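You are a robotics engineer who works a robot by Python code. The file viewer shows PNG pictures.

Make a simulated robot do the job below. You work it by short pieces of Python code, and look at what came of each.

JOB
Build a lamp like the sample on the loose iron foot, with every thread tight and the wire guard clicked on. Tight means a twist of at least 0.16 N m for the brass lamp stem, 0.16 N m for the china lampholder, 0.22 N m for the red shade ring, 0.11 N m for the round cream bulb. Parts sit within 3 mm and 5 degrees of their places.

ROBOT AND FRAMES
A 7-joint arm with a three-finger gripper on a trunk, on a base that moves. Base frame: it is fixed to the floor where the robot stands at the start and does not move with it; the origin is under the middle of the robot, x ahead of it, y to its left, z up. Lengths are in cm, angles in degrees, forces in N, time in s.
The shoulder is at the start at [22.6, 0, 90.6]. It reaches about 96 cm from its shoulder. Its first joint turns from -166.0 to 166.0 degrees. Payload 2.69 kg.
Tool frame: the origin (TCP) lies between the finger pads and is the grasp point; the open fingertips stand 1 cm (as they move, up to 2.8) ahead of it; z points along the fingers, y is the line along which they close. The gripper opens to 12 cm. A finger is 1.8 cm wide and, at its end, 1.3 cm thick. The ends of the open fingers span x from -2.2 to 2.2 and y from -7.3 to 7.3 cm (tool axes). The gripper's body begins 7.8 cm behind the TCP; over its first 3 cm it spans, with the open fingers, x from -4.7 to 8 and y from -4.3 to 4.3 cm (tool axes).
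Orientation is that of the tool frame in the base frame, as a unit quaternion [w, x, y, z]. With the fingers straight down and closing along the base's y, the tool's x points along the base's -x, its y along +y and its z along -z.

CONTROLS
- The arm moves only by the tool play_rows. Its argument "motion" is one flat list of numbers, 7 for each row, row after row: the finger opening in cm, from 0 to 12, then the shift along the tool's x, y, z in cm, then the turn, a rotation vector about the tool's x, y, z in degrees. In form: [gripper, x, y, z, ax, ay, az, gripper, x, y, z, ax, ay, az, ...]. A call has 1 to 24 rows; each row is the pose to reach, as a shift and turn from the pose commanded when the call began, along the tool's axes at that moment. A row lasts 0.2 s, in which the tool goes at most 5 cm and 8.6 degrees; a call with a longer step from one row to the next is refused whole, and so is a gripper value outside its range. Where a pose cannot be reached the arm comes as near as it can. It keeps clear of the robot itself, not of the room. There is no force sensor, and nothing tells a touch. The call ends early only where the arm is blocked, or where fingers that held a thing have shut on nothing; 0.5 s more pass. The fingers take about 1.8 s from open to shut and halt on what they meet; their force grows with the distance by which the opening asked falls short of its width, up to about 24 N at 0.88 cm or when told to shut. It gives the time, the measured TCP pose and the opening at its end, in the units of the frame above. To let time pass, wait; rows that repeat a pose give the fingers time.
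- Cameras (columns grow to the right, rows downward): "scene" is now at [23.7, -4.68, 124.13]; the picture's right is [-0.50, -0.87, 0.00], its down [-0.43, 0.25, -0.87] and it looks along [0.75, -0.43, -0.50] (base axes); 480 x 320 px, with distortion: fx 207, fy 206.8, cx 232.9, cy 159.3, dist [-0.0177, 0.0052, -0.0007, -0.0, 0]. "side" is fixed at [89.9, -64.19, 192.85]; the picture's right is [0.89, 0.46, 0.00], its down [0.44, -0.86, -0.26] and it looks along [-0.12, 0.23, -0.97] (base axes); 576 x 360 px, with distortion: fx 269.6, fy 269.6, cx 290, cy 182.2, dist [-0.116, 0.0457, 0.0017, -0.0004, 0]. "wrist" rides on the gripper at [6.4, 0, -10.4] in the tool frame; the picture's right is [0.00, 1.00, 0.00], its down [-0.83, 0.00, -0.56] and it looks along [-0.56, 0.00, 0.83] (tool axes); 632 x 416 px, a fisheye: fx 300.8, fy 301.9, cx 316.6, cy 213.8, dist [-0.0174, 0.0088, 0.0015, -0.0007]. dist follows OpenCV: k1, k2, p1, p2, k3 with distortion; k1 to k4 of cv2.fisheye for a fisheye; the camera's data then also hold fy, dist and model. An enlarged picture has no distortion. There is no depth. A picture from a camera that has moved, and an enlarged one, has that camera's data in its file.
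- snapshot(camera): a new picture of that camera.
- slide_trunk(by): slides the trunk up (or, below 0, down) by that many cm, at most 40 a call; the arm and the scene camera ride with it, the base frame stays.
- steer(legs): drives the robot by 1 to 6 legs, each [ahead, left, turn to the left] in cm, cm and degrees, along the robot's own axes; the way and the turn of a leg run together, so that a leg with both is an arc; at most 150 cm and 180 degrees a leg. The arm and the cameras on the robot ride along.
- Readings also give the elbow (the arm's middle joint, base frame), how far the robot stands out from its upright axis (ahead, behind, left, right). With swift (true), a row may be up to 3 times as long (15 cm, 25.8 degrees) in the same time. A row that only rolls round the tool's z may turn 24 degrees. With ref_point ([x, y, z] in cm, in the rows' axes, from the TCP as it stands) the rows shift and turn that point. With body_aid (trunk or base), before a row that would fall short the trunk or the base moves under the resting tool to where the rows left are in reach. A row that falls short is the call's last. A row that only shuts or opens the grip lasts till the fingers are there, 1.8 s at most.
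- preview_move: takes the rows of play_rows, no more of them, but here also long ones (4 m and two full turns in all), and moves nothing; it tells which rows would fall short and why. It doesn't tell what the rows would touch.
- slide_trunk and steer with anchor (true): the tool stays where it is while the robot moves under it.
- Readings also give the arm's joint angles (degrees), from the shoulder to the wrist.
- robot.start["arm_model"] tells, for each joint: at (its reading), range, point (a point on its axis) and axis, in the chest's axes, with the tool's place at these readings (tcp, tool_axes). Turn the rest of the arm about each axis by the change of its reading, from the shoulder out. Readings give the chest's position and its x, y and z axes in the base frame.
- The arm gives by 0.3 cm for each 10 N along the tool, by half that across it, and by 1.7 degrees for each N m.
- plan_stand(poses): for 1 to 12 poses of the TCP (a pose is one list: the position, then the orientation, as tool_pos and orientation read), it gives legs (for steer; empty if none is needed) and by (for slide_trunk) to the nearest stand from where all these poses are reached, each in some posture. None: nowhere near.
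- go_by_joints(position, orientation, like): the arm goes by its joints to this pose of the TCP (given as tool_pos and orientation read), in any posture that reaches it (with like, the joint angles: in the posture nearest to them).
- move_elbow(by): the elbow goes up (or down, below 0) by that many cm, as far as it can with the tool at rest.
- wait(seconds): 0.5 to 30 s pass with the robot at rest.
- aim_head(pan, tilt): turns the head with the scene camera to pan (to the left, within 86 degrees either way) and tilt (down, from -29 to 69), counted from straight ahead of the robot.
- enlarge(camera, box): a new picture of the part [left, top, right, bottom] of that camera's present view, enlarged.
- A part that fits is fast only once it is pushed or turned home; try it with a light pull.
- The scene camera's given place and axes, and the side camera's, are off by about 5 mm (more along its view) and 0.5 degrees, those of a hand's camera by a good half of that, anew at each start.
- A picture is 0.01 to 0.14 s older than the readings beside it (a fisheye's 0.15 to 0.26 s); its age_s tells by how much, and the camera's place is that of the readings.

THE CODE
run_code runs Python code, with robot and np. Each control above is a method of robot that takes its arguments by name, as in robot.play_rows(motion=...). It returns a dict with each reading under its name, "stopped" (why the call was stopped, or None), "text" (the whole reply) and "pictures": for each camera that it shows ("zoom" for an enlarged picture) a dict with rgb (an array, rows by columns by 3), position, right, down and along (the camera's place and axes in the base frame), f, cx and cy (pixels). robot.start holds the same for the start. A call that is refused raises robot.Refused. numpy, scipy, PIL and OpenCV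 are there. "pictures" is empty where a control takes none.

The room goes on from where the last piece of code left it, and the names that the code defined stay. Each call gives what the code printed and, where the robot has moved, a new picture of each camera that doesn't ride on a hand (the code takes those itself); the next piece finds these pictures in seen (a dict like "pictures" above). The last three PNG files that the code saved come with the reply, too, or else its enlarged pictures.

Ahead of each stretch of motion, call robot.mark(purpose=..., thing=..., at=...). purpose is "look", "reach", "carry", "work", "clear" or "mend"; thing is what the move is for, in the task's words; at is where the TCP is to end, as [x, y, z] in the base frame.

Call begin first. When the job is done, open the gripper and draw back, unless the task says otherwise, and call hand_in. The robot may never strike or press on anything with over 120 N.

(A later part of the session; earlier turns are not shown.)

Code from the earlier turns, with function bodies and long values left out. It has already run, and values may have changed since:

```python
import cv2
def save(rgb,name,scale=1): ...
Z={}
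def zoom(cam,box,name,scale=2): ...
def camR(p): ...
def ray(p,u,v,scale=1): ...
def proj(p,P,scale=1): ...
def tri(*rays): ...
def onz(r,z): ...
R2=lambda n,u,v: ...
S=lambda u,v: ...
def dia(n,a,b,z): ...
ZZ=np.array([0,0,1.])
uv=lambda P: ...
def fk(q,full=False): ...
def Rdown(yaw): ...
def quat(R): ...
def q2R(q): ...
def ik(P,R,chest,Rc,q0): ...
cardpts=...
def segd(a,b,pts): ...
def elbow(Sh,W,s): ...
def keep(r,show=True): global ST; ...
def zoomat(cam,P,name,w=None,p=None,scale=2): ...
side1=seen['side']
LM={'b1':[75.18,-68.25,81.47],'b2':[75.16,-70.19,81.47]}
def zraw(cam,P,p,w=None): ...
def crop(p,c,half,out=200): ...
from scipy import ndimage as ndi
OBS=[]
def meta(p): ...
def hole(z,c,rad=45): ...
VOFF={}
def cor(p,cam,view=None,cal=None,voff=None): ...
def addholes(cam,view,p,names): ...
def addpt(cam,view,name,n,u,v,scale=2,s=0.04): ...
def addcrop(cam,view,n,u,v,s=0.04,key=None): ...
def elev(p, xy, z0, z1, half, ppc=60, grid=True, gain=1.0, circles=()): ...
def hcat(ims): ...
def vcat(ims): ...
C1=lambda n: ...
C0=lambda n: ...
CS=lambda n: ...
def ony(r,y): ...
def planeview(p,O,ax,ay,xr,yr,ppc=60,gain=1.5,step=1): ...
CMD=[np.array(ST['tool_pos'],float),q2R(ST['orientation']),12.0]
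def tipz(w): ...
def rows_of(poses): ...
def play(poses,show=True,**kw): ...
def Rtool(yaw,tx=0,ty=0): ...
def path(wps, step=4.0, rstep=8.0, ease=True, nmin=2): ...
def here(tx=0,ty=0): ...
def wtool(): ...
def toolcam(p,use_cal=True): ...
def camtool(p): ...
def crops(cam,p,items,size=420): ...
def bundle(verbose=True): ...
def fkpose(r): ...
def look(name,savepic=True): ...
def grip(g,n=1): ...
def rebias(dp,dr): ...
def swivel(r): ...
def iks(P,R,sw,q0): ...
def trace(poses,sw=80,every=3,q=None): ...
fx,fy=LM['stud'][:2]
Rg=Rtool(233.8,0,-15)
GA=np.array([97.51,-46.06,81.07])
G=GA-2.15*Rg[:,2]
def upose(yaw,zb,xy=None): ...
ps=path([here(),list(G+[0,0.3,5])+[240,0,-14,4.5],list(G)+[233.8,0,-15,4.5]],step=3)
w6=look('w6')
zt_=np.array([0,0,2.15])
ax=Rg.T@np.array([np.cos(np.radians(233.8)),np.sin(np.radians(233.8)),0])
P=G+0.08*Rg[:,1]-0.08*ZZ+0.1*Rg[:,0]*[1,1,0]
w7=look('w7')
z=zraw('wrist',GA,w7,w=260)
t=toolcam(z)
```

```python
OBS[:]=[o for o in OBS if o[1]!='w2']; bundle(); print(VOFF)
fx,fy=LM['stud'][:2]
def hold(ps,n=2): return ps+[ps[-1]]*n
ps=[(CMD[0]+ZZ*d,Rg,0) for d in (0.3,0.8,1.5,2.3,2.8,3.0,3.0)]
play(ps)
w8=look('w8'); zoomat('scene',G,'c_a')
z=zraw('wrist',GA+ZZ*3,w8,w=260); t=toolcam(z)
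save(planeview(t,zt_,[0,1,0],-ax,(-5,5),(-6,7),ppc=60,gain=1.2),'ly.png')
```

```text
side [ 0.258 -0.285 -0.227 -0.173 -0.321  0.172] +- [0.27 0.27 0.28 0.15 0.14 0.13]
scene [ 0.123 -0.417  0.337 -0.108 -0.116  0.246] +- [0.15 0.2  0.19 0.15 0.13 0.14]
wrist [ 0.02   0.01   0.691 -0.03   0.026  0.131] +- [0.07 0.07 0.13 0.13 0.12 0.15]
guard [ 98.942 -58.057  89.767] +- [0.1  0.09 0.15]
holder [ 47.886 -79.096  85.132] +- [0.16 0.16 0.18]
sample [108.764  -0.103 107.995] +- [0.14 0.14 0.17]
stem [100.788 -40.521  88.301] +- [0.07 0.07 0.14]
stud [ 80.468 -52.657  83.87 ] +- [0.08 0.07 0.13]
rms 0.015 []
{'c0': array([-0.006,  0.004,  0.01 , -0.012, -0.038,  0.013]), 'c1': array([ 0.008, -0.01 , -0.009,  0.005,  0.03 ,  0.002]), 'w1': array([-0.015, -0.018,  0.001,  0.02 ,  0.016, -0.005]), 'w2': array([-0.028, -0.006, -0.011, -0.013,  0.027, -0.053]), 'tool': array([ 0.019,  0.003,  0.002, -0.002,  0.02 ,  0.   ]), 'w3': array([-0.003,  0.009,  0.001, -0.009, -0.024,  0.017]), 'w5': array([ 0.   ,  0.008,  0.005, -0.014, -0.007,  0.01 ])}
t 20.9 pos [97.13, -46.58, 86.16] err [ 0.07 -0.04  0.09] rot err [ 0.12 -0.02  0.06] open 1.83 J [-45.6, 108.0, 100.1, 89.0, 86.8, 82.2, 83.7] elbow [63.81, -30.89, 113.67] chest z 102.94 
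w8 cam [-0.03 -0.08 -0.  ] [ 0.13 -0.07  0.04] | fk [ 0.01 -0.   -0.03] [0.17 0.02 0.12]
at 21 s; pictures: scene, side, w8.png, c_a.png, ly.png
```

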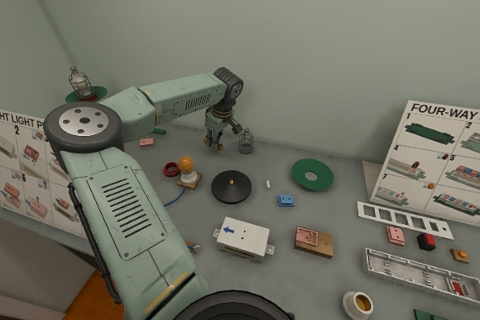

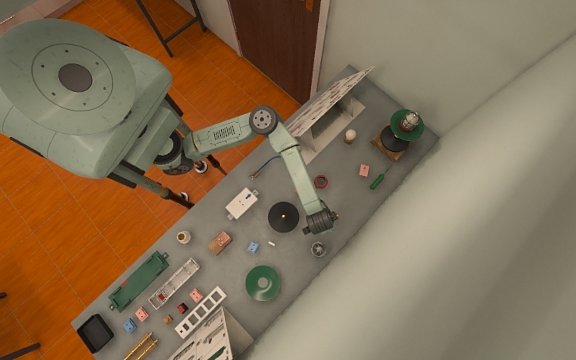

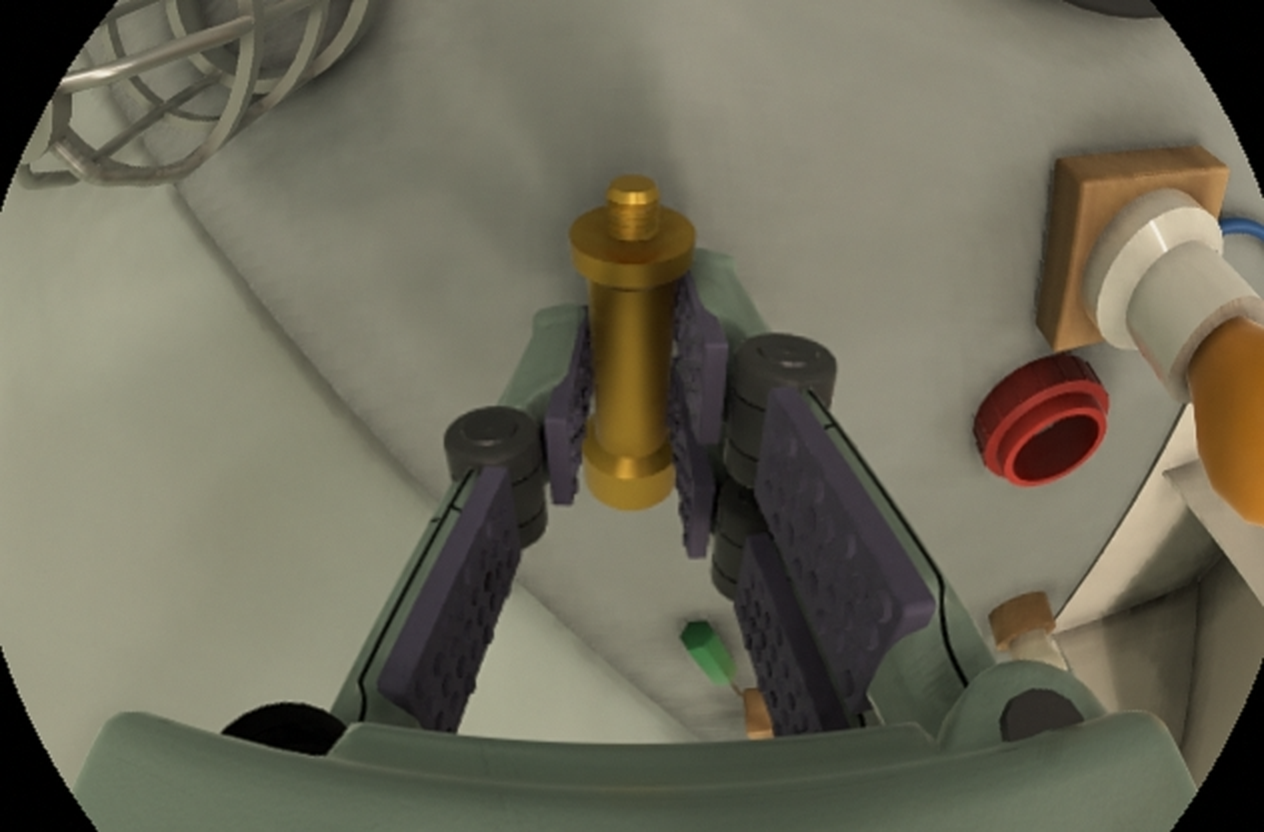

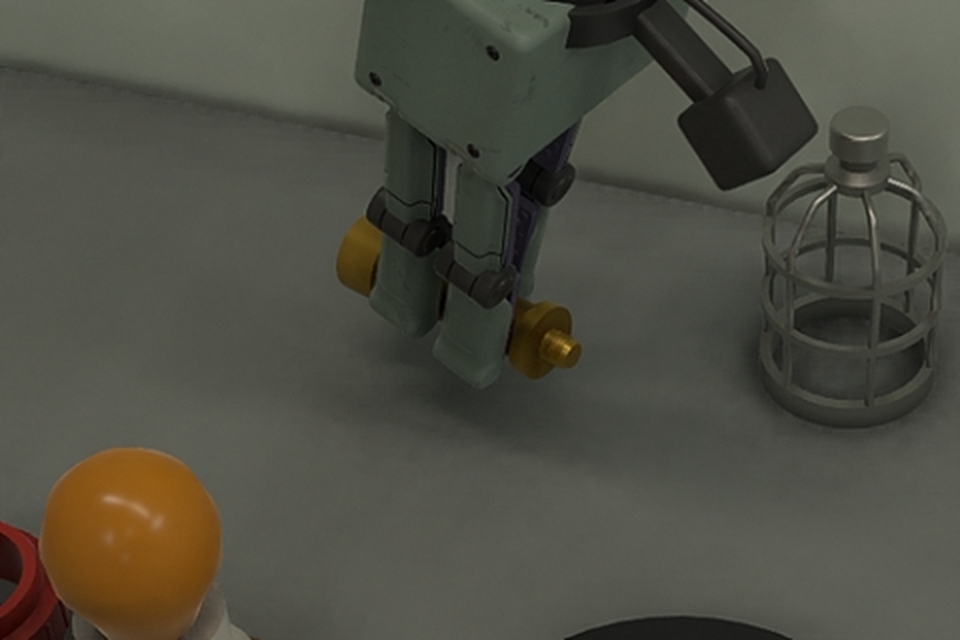

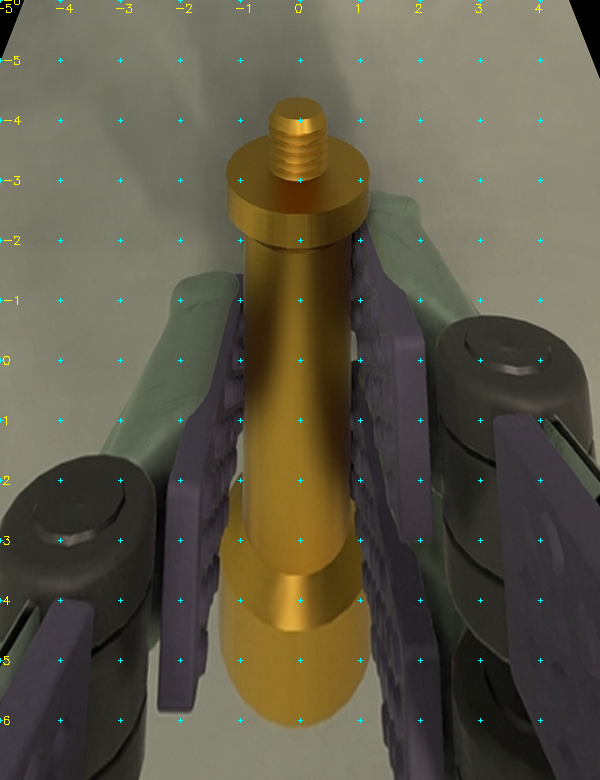

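```python
def clear(poses,sws=(50,70,90)):
    Sh=np.array(ST['chest position'])+[10,0,0]; out=[]
    for sw in sws:
        d=[]
        for P,R,g in poses:
            W=np.array(P)-23.53*R[:,2];E=elbow(Sh,W,sw)
            d.append(min(segd(uv(Sh),uv(E),cardpts),segd(uv(E),uv(W),cardpts),segd(uv(W),uv(np.array(P)),cardpts)) if E is not None else -1)
        out.append((sw,round(float(min(d)),1)))
    return out
def preview(ps):
    k=int(np.ceil(len(ps)/23)); return robot.preview_move(motion=rows_of((ps[k-1::k]+[ps[-1]])[:24]))['text']
def upose(yaw,zb,xy=None):
    R=Rtool(yaw,0,75); xy=(fx,fy) if xy is None else xy
    return list(np.array([xy[0],xy[1],zb+4.5])-2.1*R[:,2])+[yaw,0,75,0]
ps=hold(path([here(0,-15),[94.5,-47,91.5,252,0,-4,0],[88,-49.5,94,292,0,32,0],upose(320,85.6)]),2)
print(len(ps),clear(ps),preview(ps))
robot.mark(purpose='carry',thing='brass lamp stem',at=[float(a) for a in upose(320,83.4)[:3]])
r=play(ps); YAW=320
w9=look('w9'); zoomat('scene',[fx,fy,87],'c_a'); zoomat('side',[fx,fy,87],'s_a')
```

```text
20 [(50, 8.7), (70, 8.2), (90, 7.3)] every row is in reach
t 24.9 pos [79.0, -51.4, 90.58] err [ 0.09 -0.05 -0.06] rot err [ 0.15  0.08 -0.29] open 1.75 J [-106.8, 81.7, 99.9, 142.4, 88.7, 16.2, 14.8] elbow [30.52, -18.51, 97.31] chest z 102.91 
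w9 cam [ 0.04 -0.    0.05] [ 0.15  0.05 -0.15] | fk [ 0.06 -0.05 -0.07] [ 0.13  0.01 -0.17]
at 25 s; pictures: scene, side, w9.png, c_a.png, s_a.png
```

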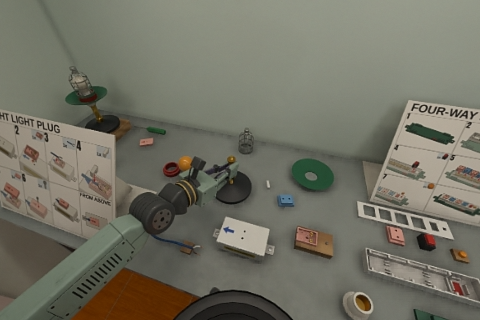

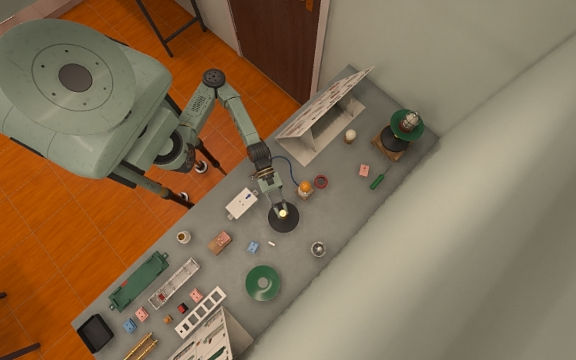

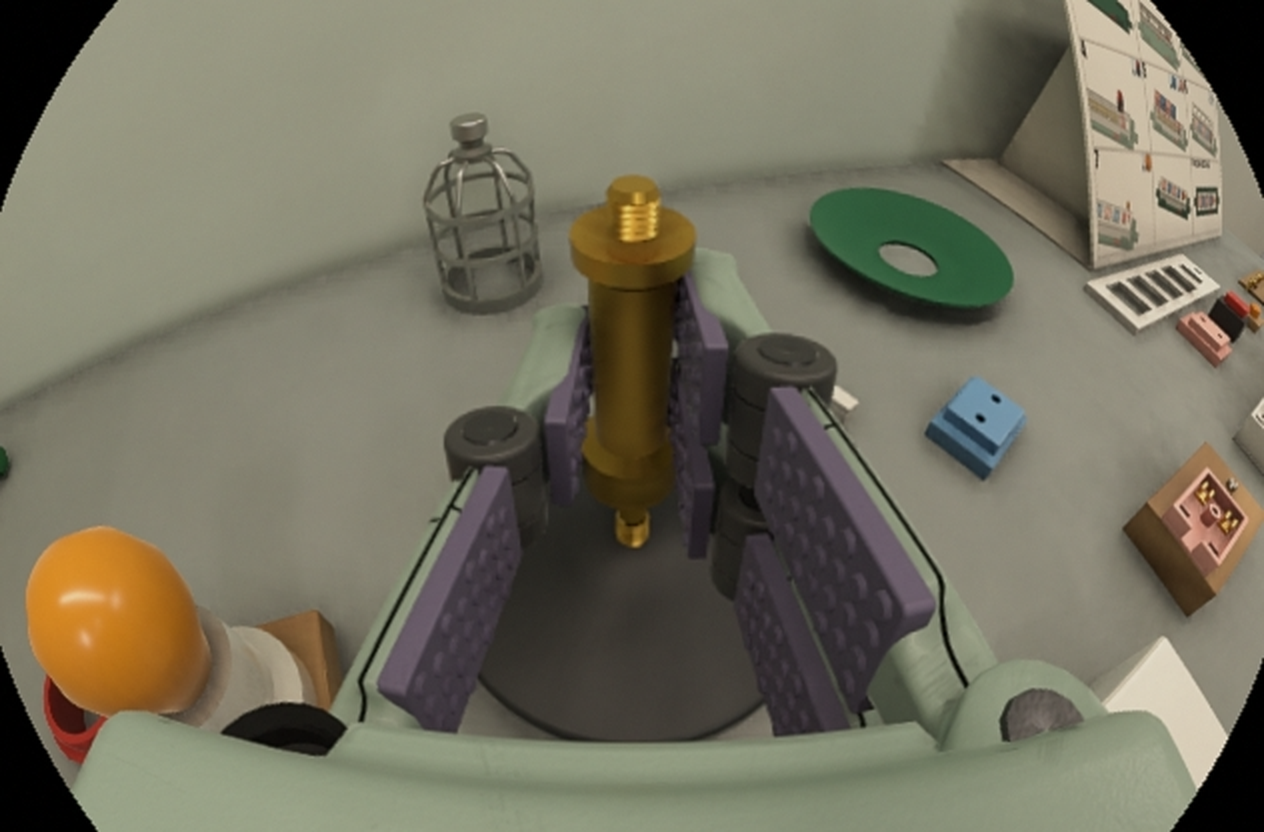

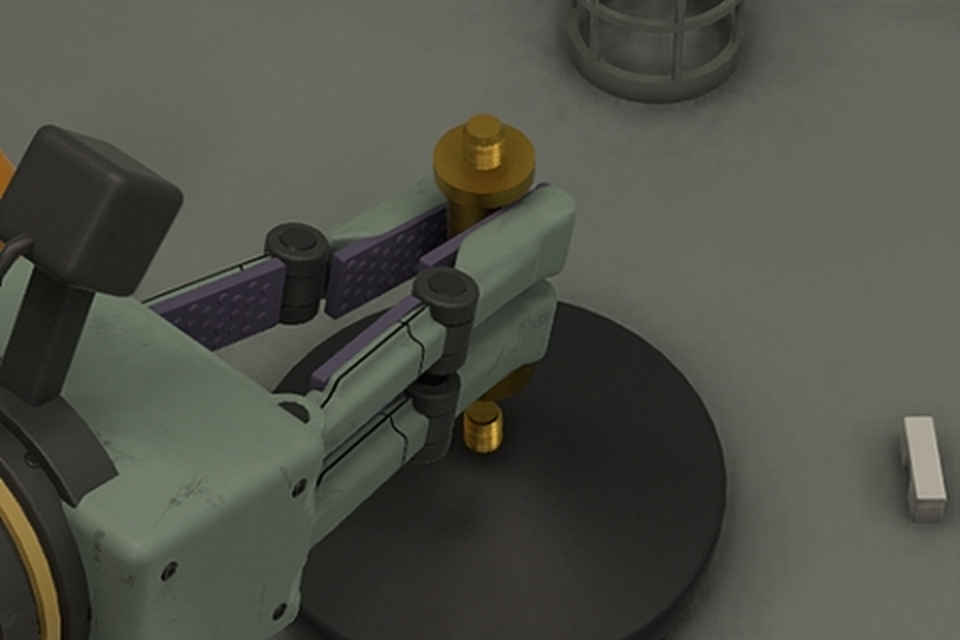

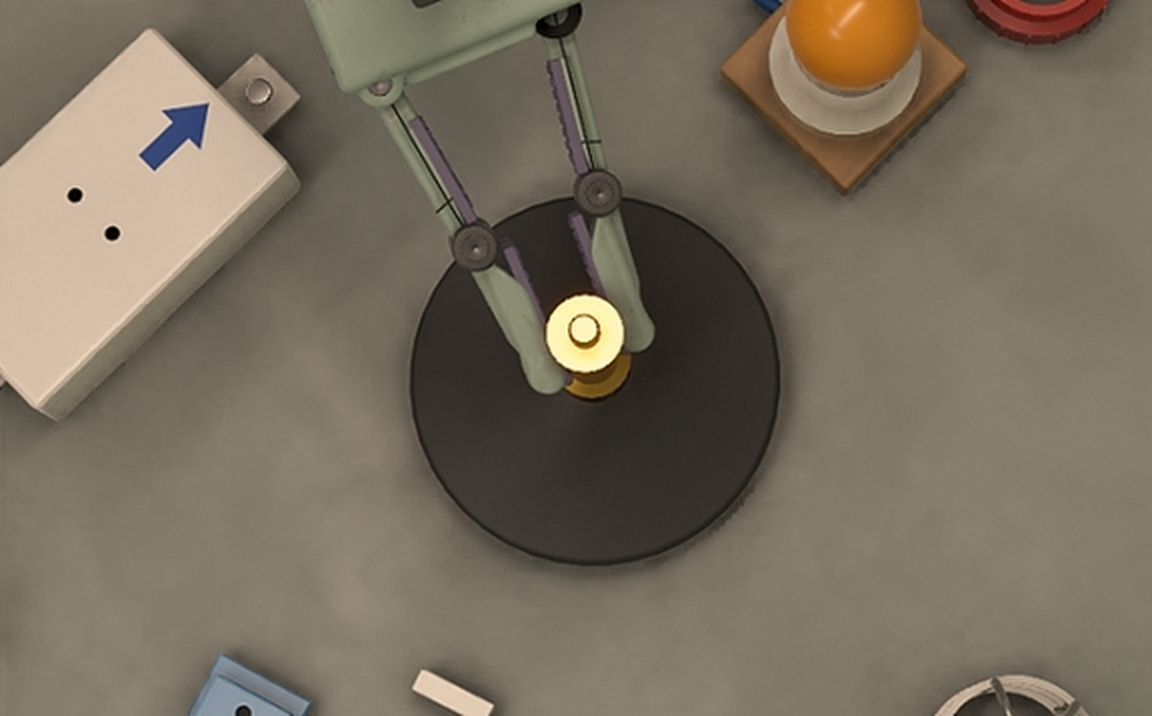

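```python
addholes('wrist','w9',w9,['b1','b2'])
LM['st9']=np.array([fx,fy,94.1])
sc2=seen['scene']
save(vcat([crops('wrist',w9,[('st9',1.6),('stud',1.6),('guard',1.6)],400),hcat([crops('scene',sc2,[('st9',1.6),('stud',1.6)],400),crops('side',side1,[('st9',1.6)],400)])]),'lm.png')
zw=zraw('wrist',[fx,fy,89],w9,w=250); zc=zraw('scene',[fx,fy,89],sc2); zs=zraw('side',[fx,fy,89],side1)
cs=lambda zb:[(1.25,zb),(1.25,zb+1.45),(1.2,zb+7.5),(0.4,zb+8.5)]
save(hcat([elev(cor(zw,'wrist'),(fx,fy),81,95.5,2.5,gain=2,circles=cs(85.6)+[(.4,83.87),(.5,82.72)]),elev(cor(zc,'scene'),(fx,fy),81,95.5,2.5,gain=2,circles=cs(85.6)+[(.4,83.87),(.5,82.72)]),planeview(cor(zs,'side'),[fx,fy,85.6],[1,0,0],[0,-1,0],(-3,3),(-3,3),ppc=90,gain=1.2)]),'ly.png')
```

```text
w9 b1 0.06; w9 b2 0.08;
at 25 s; pictures: lm.png, ly.png
```

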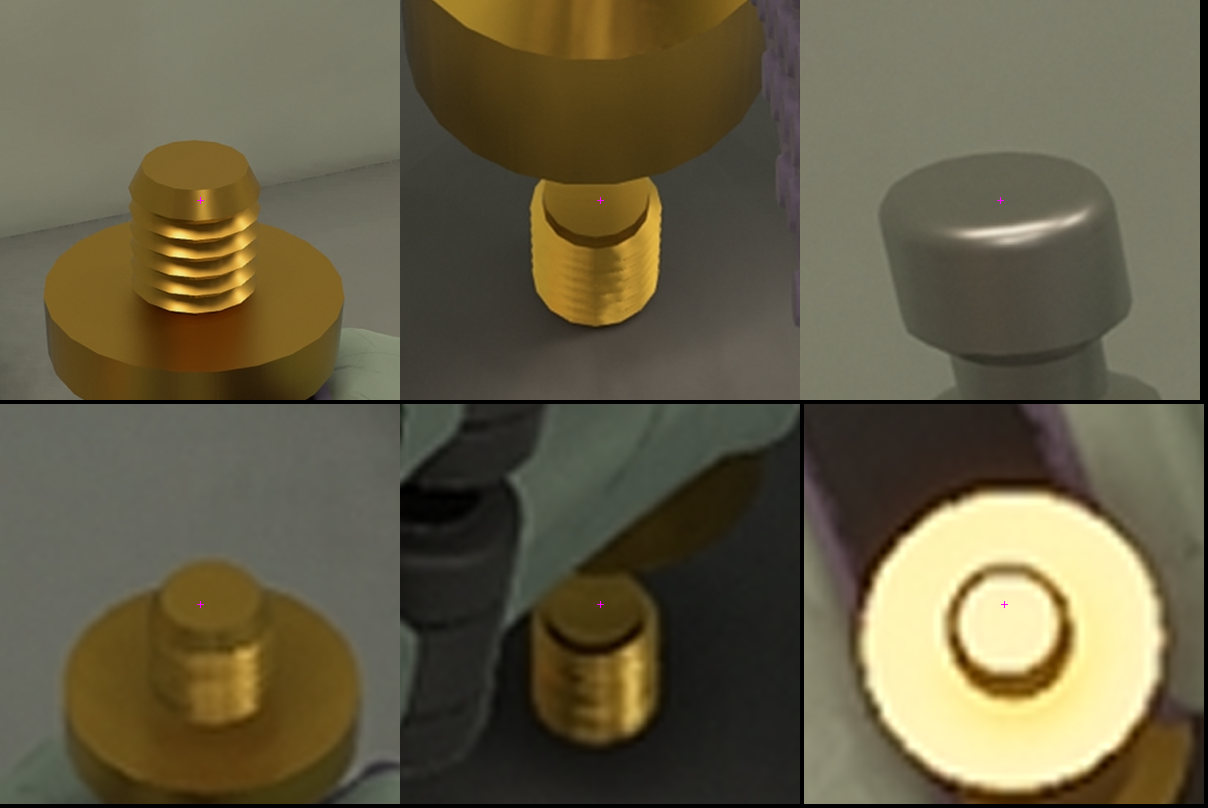

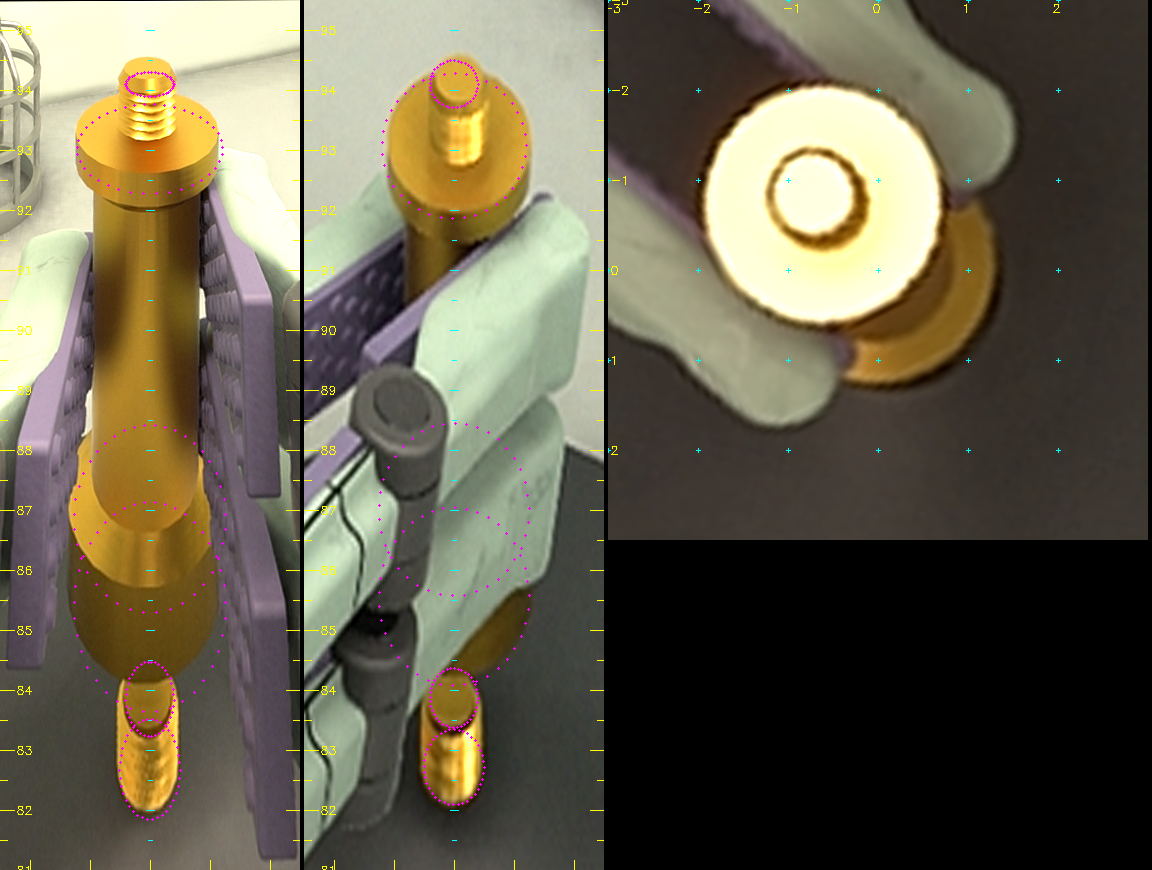

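```python
addcrop('wrist','w9','st9',194,166,s=0.02);addcrop('wrist','w9','stud',197,195,s=0.03);addcrop('wrist','w9','guard',196,192,s=0.04)
addcrop('scene','c2','st9',211,195,s=0.03);addcrop('scene','c2','stud',196,203,s=0.03);addcrop('side','s','st9',203,222,s=0.03)
addholes('scene','c2',sc2,['b1','b2','w1','w2','p0'])
bundle(); print(LM['st9']-LM['stud'],VOFF['w9'])
fx,fy=LM['stud'][:2]; zb=LM['st9'][2]-8.5
bx,by=LM['st9'][:2]
def ring_on(im,c,r,ppc,xr,yr):
    for t in np.linspace(0,2*np.pi,48): cv2.circle(im,(int((c[0]+r*np.cos(t)-xr)*ppc),int((c[1]+r*np.sin(t)-yr)*ppc)),1,(255,0,255),-1)
    return im
save(hcat([elev(cor(zw,'wrist','w9'),(bx,by),81,95.5,2.5,gain=2,circles=cs(zb)),elev(cor(zc,'scene','c2'),(bx,by),81,95.5,2.5,gain=2,circles=cs(zb)),ring_on(planeview(cor(zs,'side'),[bx,by,zb+1.45],[1,0,0],[0,-1,0],(-3,3),(-3,3),ppc=90,gain=1.2),(0,0),1.25,90,-3,-3)]),'ly.png')
```

```text
c2 b1 0.03; c2 b2 0.03; c2 w1 0.02; c2 w2 0.01; c2 p0 0.02; 
side [ 0.387 -0.32  -0.217 -0.167 -0.375  0.192] +- [0.25 0.26 0.21 0.14 0.14 0.11]
scene [ 0.113 -0.653  0.328 -0.254 -0.129  0.267] +- [0.11 0.15 0.15 0.13 0.1  0.14]
wrist [ 0.053  0.068  0.7    0.019 -0.012  0.125] +- [0.05 0.05 0.08 0.11 0.09 0.14]
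guard [ 98.937 -58.019  89.794] +- [0.09 0.06 0.09]
holder [ 47.909 -79.04   85.25 ] +- [0.12 0.12 0.13]
sample [108.776  -0.133 108.048] +- [0.13 0.13 0.13]
st9 [ 80.59  -52.742  94.2  ] +- [0.07 0.05 0.07]
stem [100.771 -40.49   88.349] +- [0.06 0.06 0.09]
stud [ 80.457 -52.615  83.936] +- [0.06 0.05 0.08]
rms 0.015 []
[ 0.133 -0.127 10.263] [-0.     0.013  0.025  0.028 -0.03  -0.011]
at 25 s; pictures: ly.png
```

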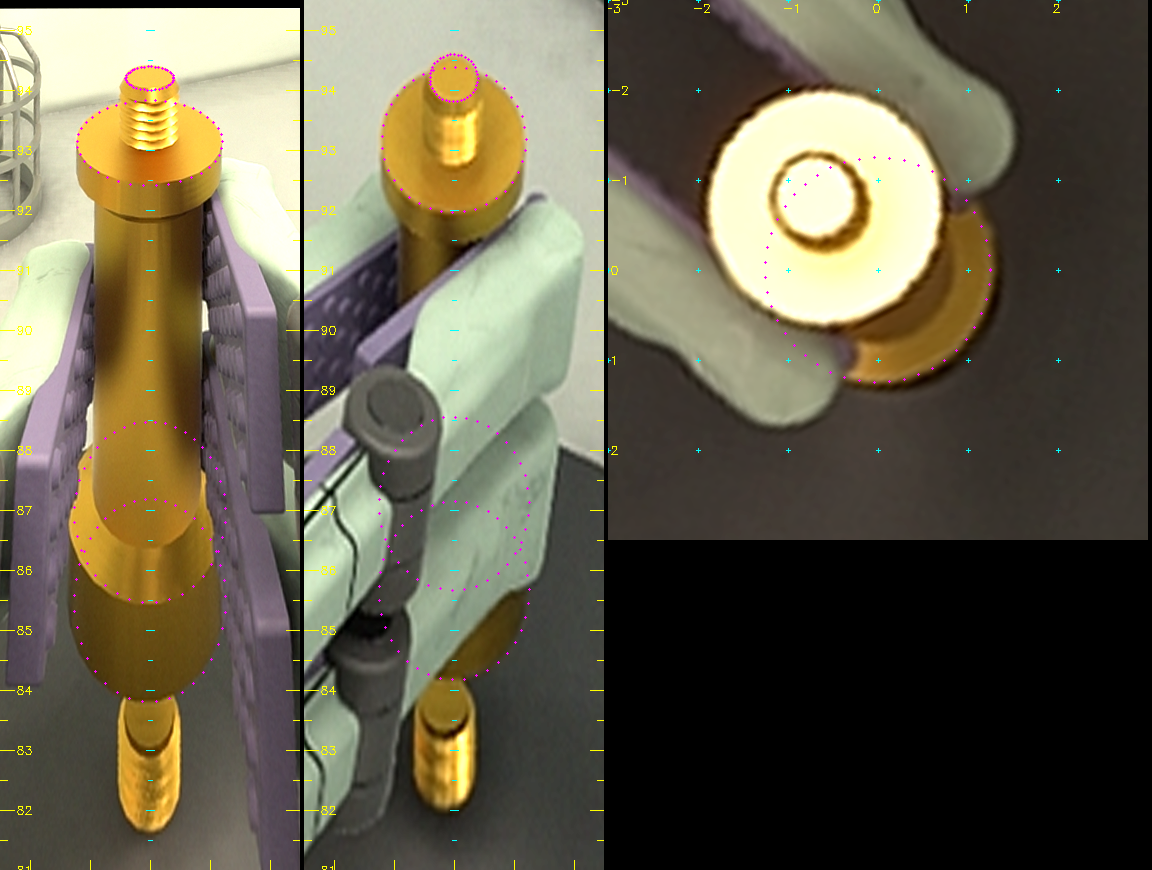

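```python
B=np.array([fx+0.16,fy-0.11,zb]); Bt=CMD[1].T@(B-CMD[0])   # stem bottom in the tool frame
def spose(yaw,z,g=0):
    R=Rtool(yaw,0,75); return (np.array([fx,fy,z])-R@Bt,R,g)
play([spose(320,z) for z in (85.2,84.6,84.15,83.85,83.65,83.65,83.65)])
def stemview(zb_,name):
    w=look(name,False); zw=zraw('wrist',[fx,fy,87.5],w,w=250); zc=zraw('scene',[fx,fy,87.5],sc2)
    save(hcat([elev(cor(zw,'wrist','w9'),(fx,fy),80.5,93.5,2.5,gain=2,circles=cs(zb_)),elev(cor(zc,'scene','c2'),(fx,fy),80.5,93.5,2.5,gain=2,circles=cs(zb_))]),'ly.png')
stemview(83.65,'w10')
```

```text
t 26.4 pos [78.67, -51.35, 88.59] err [-0.08 -0.11 -0.  ] rot err [0.14 0.07 0.3 ] open 1.75 J [-107.5, 80.3, 103.7, 142.0, 90.9, 15.0, 16.3] elbow [30.33, -18.61, 95.91] chest z 102.91 
w10 cam [-0.04  0.01 -0.06] [0.17 0.17 0.28] | fk [ 0.01 -0.11 -0.09] [-0.04  0.1   0.24]
at 26 s; pictures: scene, side, ly.png
```

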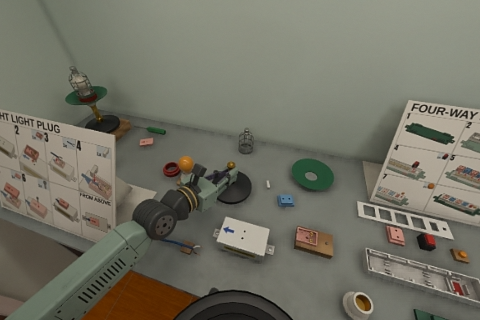

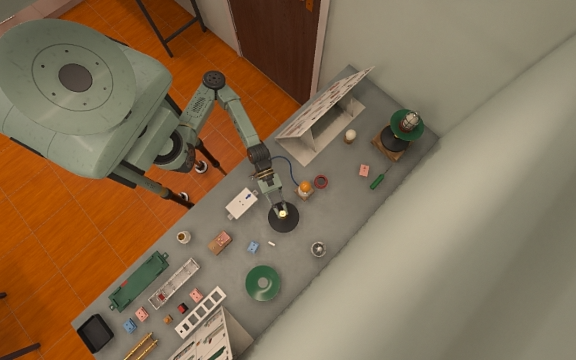

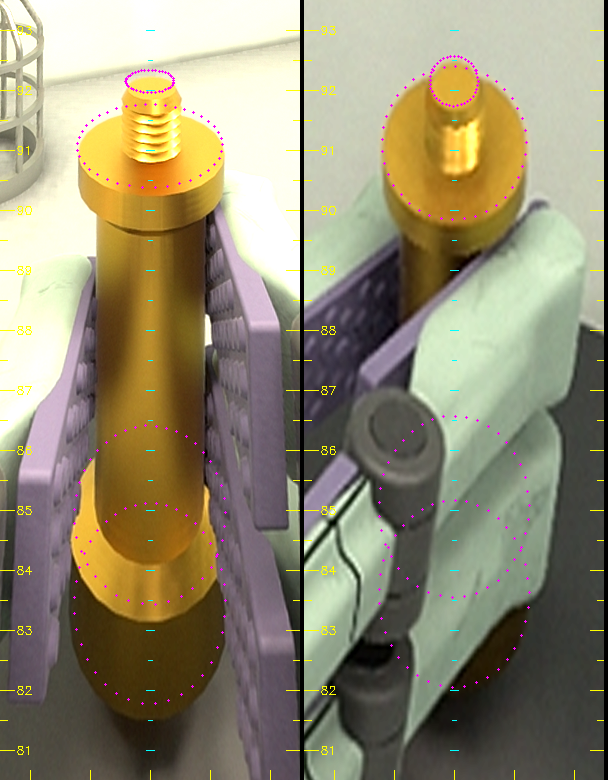

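```python
def shift(a,b,box):
    A=cv2.cvtColor(a['rgb'],cv2.COLOR_RGB2GRAY).astype(np.float32);B_=cv2.cvtColor(b['rgb'],cv2.COLOR_RGB2GRAY).astype(np.float32)
    l,t,r_,bb=box; M=np.array([[1,0,l],[0,1,t]],np.float32)
    try: cc,M=cv2.findTransformECC(A[t:bb,l:r_],B_,M,cv2.MOTION_TRANSLATION)
    except Exception as e: return None
    return (M[:,2]-[l,t]).round(2)
print('in hand',shift(Z['w9'],Z['w10'],(283,85,350,145)),shift(Z['w9'],Z['w10'],(298,215,334,245)))
print('world',shift(Z['w9'],Z['w10'],(460,185,520,240)))
play([spose(320,z) for z in (83.5,83.35,83.3,83.3,83.3)])
stemview(83.3,'w11')
print('in hand',shift(Z['w9'],Z['w11'],(283,85,350,145)),shift(Z['w9'],Z['w11'],(298,215,334,245)))
```

```text
in hand [0.05 0.23] [0.14 0.37]
world None
t 27.5 pos [78.88, -51.31, 88.18] err [ 0.13 -0.07 -0.06] rot err [-0.09 -0.02  0.17] open 1.75 J [-107.6, 80.0, 104.2, 141.7, 90.3, 14.9, 17.5] elbow [29.91, -18.5, 95.86] chest z 102.91 
w11 cam [-0.04 -0.16 -0.1 ] [0.02 0.09 0.19] | fk [ 0.04 -0.01 -0.07] [-0.07  0.08  0.27]
in hand [0.12 0.5 ] [-0.2  -0.06]
at 28 s; pictures: scene, side, ly.png
```

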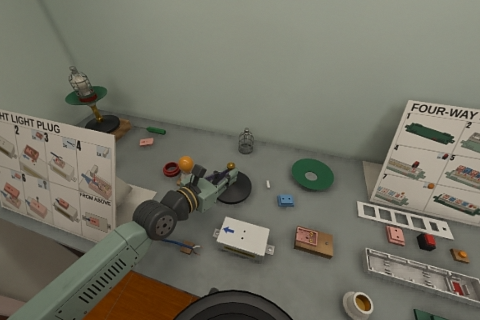

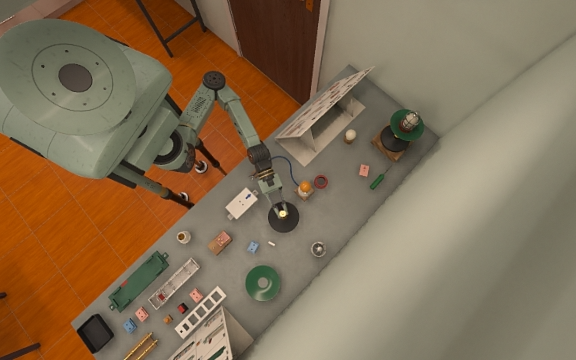

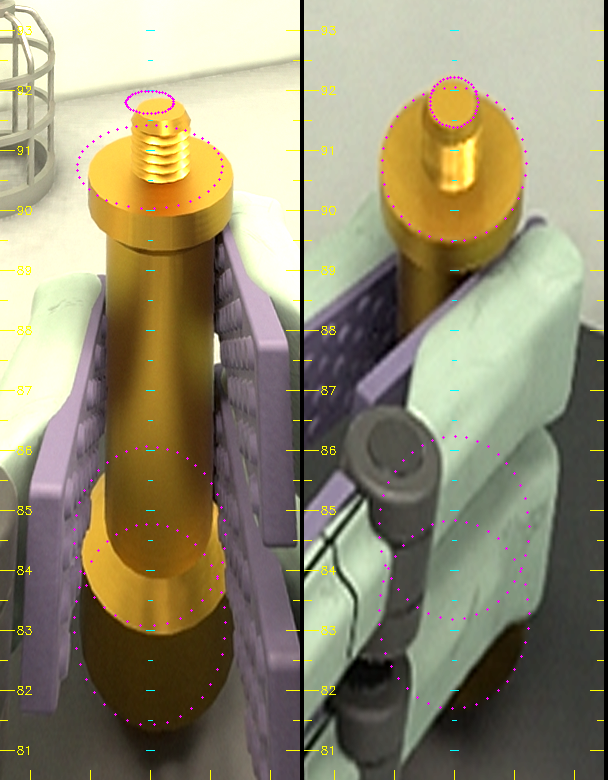

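```python
def czoom(P=None): return zraw('scene',[fx,fy,87.5] if P is None else P,sc2)
def boxat(z,P,hw,cam='scene',view='c2'):
    c=proj(cor(z,cam,view),P)[0]; h=hw*z['f']/np.dot(np.array(P)-z['position'],z['along']); return (int(c[0]-h),int(c[1]-h),int(c[0]+h),int(c[1]+h))
za=czoom(); bx_=boxat(za,[fx,fy,91.2],1.0); pxcm=(proj(za,[fx,fy,90.2])-proj(za,[fx,fy,91.2]))[0,1]; print(pxcm)
play([spose(320,z) for z in (83.15,83.05,83.05,83.05)])
zb2=czoom(); print('moved cm',shift(za,zb2,bx_)/pxcm)
stemview(83.05,'w12')
print('in hand',shift(Z['w9'],Z['w12'],(283,85,350,145)),shift(Z['w9'],Z['w12'],(298,215,334,245)))
```

```text
14.274751526008103
t 28.4 pos [78.9, -51.2, 88.06] err [0.15 0.04 0.07] rot err [-0.07 -0.03  0.32] open 1.75 J [-107.6, 79.9, 104.5, 141.6, 90.4, 14.7, 17.7] elbow [29.92, -18.95, 95.87] chest z 102.92 
moved cm [-0.011  0.118]
w12 cam [ 0.05 -0.    0.11] [-0.06 -0.05  0.28] | fk [ 0.07 -0.01  0.05] [-0.11  0.01  0.31]
in hand [-0.08  0.39] [0.44 0.2 ]
at 28 s; pictures: scene, side, ly.png
```

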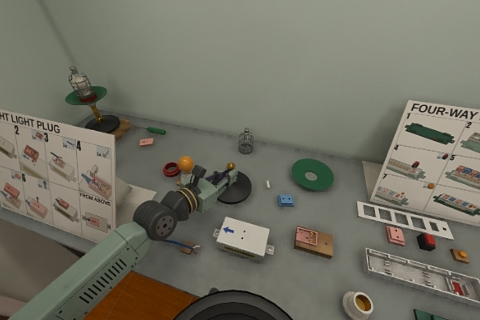

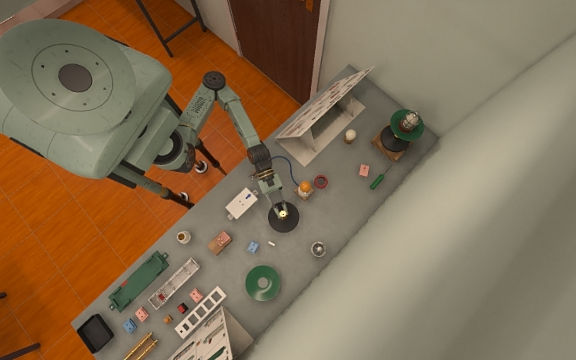

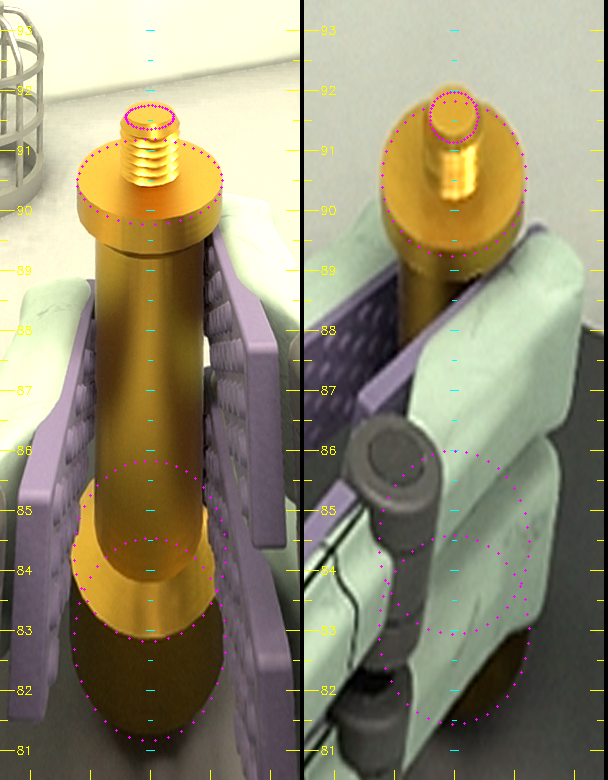

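```python
robot.mark(purpose='work',thing='brass lamp stem',at=[float(a) for a in spose(309,83.08)[0]])
ps=[spose(y,83.08) for y in (317,313,309)]+[spose(309,83.12)]
print(clear(ps,(90,105,115)))
ps+=[spose(309,83.12,4.6)]
play(ps); YAW=309
zc2=czoom(); print('moved cm',shift(za,zc2,bx_)/pxcm)
stemview(83.17,'w13')
ps=path([here(0,75),[fx-0.6,fy+0.7,90.6,318,0,35,4.6],[fx,fy,91.7,350,0,0,4.6]],rstep=8.4,ease=True)
print(len(ps),clear(ps,(70,90,105)),preview(ps))
```

```text
[(90, 8.5), (105, 8.5), (115, 8.5)]
t 29.9 pos [79.16, -50.92, 88.2] err [0.11 0.02 0.14] rot err [-0.06 -0.21 -0.03] open 4.62 J [-106.4, 69.8, 97.8, 133.4, 63.7, 33.4, 47.8] elbow [31.22, -20.04, 90.06] chest z 102.93 
moved cm [0.048 0.116]
w13 cam [ 0.01  0.07 -0.11] [-0.01 -0.26 -0.  ] | fk [-0.01 -0.01 -0.01] [-0.11 -0.18 -0.08]
13 [(70, 8.9), (90, 8.9), (105, 8.9)] every row is in reach
at 30 s; pictures: scene, side, ly.png
```

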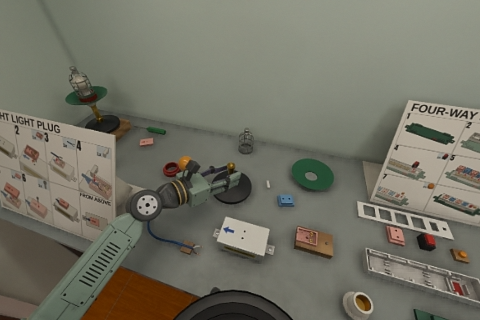

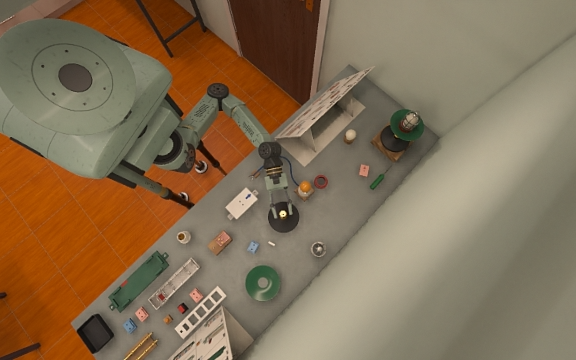

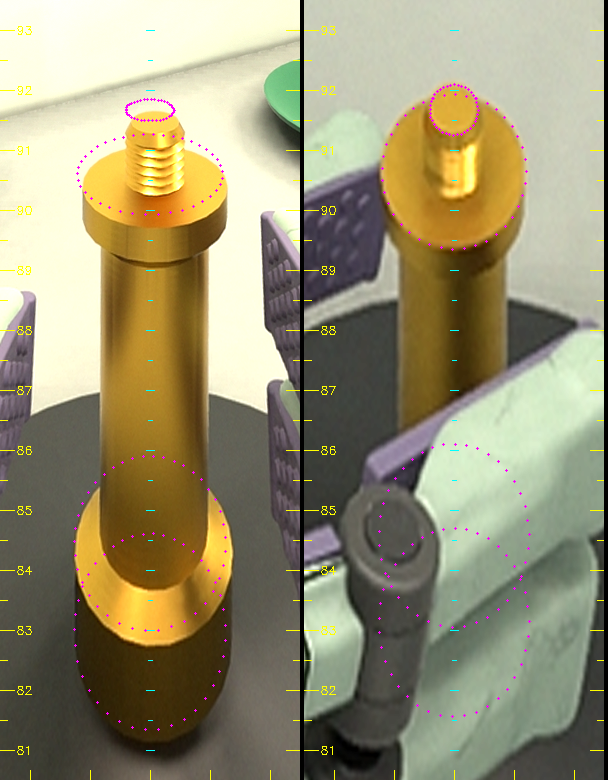

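```python
robot.mark(purpose='reach',thing='brass lamp stem',at=[float(fx),float(fy),91.7])
def roll(y0,y1,P0,g,dz=0,step=22,P1=None):
    n=max(1,int(np.ceil(abs(y1-y0)/step))); P0=np.array(P0,float); P1=P0+ZZ*dz if P1 is None else np.array(P1)
    return [(P0+(P1-P0)*(i/n),Rdown(y0+(y1-y0)*i/n),g) for i in range(1,n+1)]
ps2=ps+roll(350,440,[fx,fy,91.7],4.6)
r=play(hold(ps2,1)); YAW=440; print(r['text'])
w14=look('w14'); zoomat('scene',[fx,fy,87],'c_a')
```

```text
t 34.6 pos [80.49, -52.63, 91.68] err [ 0.03 -0.02 -0.02] rot err [-0.01 -0.16  0.34] open 4.62 J [-61.0, 107.6, 81.9, 115.0, 70.8, 89.5, -135.2] elbow [57.26, -24.78, 114.19] chest z 102.96 
time_s: 34.6
tool_pos: [80.49, -52.63, 91.68]
orientation: [0.001, 0.764, 0.645, 0.001]
opening: 4.62
joint angles: [-61.0, 107.6, 81.9, 115.0, 70.8, 89.5, -135.2]
elbow: [57.26, -24.78, 114.19]
joints allow a turn about the tool's z of: [310.0, -40.0]
trunk travel left (down, up): [-60.7, 0.6]
robot x, y, heading: [15.23, -53.02, 0.4]
stands out: [70.6, 30.6, 35.4, 30.6]
chest position: [27.5, -53.36, 102.96]
chest axes: [[1.0, 0.0029, 0.0002], [-0.0029, 1.0, 0.0002], [-0.0002, -0.0002, 1.0]]
head pan, tilt: [-0.1, 45.0]
w14 cam [ 0.   -0.09 -0.02] [-0.12 -0.07  0.26] | fk [ 0.03 -0.1   0.04] [-0.05 -0.2   0.17]
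at 35 s; pictures: scene, side, w14.png, c_a.png
```

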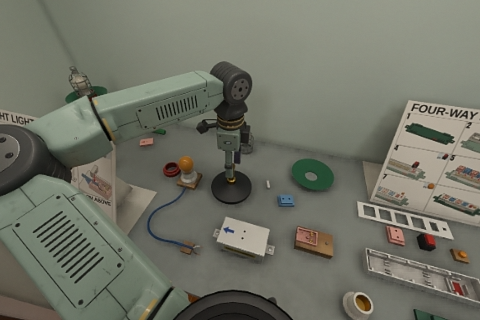

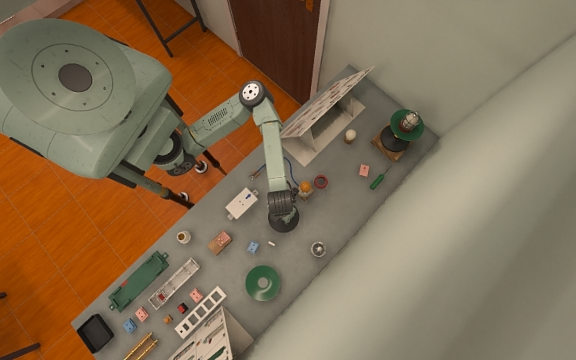

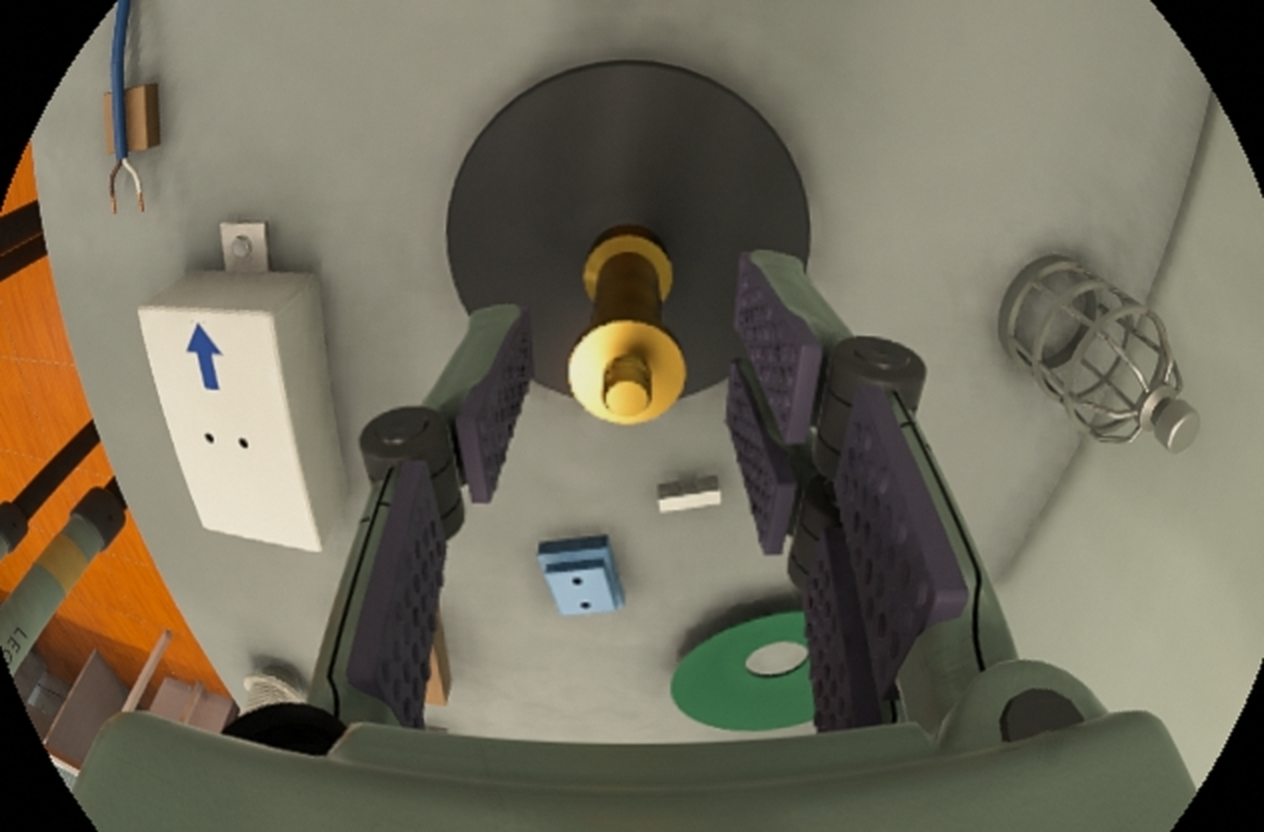

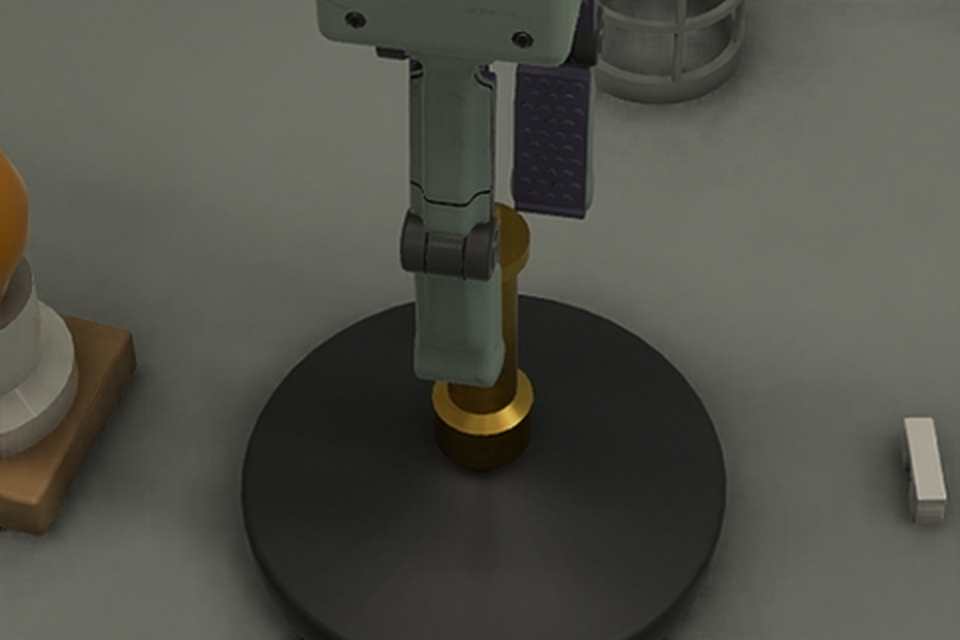

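```python
addholes('wrist','w14',w14,['b1','b2','w1','w2'])
def outline(p,c,z,r0,dr=0.35,n=1440,sign=0,chan=None,sm=2):
    th=np.arange(n)*2*np.pi/n; rr=np.linspace(r0-dr,r0+dr,141)
    P=np.stack([c[0]+np.cos(th)[:,None]*rr,c[1]+np.sin(th)[:,None]*rr,np.full((n,141),z)],-1)
    m=proj(p,P.reshape(-1,3)); rgb=p['rgb'].astype(float); g=rgb.mean(2) if chan is None else rgb@np.array(chan,float)
    I=ndi.map_coordinates(g,[m[:,1],m[:,0]],order=1,cval=np.nan).reshape(n,141)
    G_=ndi.gaussian_filter1d(I,sm,axis=1,order=1); G_=np.abs(G_) if sign==0 else G_*sign
    G_=np.nan_to_num(G_); k=np.clip(G_.argmax(1),6,134); idx=k[:,None]+np.arange(-6,7); w=np.maximum(np.take_along_axis(G_,idx,1),0)**2+1e-9
    return th,(rr[idx]*w).sum(1)/w.sum(1),G_.max(1)
def fitc(th,r,s,mask=None,order=1,tol=0.03):
    ok=s>0.3*np.percentile(s,80)
    if mask is not None: ok&=mask
    A=np.stack([np.ones_like(th)]+[f(k*th) for k in range(1,order+1) for f in (np.cos,np.sin)],1); o=ok.copy()
    for t in (8,5,3,2,1.5,1,1):
        c=np.linalg.lstsq(A[o],r[o],rcond=None)[0]; e=r-A@c; o=ok&(np.abs(e)<t*tol)
    return c,e,o
def spec(th,e,o,Ns): return {N:2*np.mean(e[o]*np.exp(1j*N*th[o])) for N in Ns}
def arc(th,mid,half): return np.abs((np.degrees(th)-mid+180)%360-180)<half
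zf=cor(zraw('wrist',[fx,fy,81],w14,w=200),'wrist')
th,rr,s=outline(zf,(fx,fy),81.0,6.5,sign=1); c,e,o=fitc(th,rr,s,arc(th,YAW,80),order=3)
sp=spec(th,e,o,range(16,100)); N=max(sp,key=lambda k:abs(sp[k])); print(c,o.sum(),N,abs(sp[N]),np.degrees(np.angle(sp[N]))/N,[round(abs(sp[k]),4) for k in range(N-3,N+4)])
zs_=cor(zraw('wrist',[fx,fy,91],w14),'wrist')
th2,rr2,s2=outline(zs_,(fx,fy),90.67,1.2,dr=0.25,chan=[1,0,-1],sign=-1); c2,e2,o2=fitc(th2,rr2,s2,order=2)
sp=spec(th2,e2,o2,range(10,60)); N=max(sp,key=lambda k:abs(sp[k])); print(c2,o2.sum(),N,abs(sp[N]),np.degrees(np.angle(sp[N]))/N)
save(hcat([np.clip(zf['rgb']*2.2,0,255).astype(np.uint8),zs_['rgb']]),'ly.png')
bundle()
```

```text
w14 b1 0.1; w14 b2 0.11; w14 w1 0.19; w14 w2 0.17; 
[ 6.519 -0.129 -0.111  0.019  0.001 -0.003 -0.008] 639 43 0.00652977336240797 -2.0575198835944812 [np.float64(0.0015), np.float64(0.001), np.float64(0.0044), np.float64(0.0065), np.float64(0.0049), np.float64(0.0013), np.float64(0.0016)]
[ 1.184 -0.08   0.002  0.001  0.001] 1440 23 0.0022768370722178496 4.335227201714958
side [ 0.364 -0.273 -0.308 -0.152 -0.376  0.223] +- [0.25 0.24 0.2  0.13 0.13 0.1 ]
scene [ 0.152 -0.696  0.273 -0.275 -0.123  0.294] +- [0.11 0.14 0.13 0.12 0.1  0.12]
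wrist [ 0.055  0.02   0.644 -0.011 -0.037  0.172] +- [0.04 0.05 0.07 0.1  0.08 0.12]
guard [ 98.928 -58.074  89.822] +- [0.07 0.05 0.08]
holder [ 47.864 -79.081  85.279] +- [0.1  0.11 0.11]
sample [108.811  -0.169 108.089] +- [0.12 0.12 0.12]
st9 [ 80.579 -52.787  94.241] +- [0.05 0.04 0.07]
stem [100.768 -40.541  88.373] +- [0.05 0.05 0.08]
stud [ 80.445 -52.658  83.956] +- [0.05 0.04 0.07]
rms 0.016 []
at 35 s; pictures: ly.png
```

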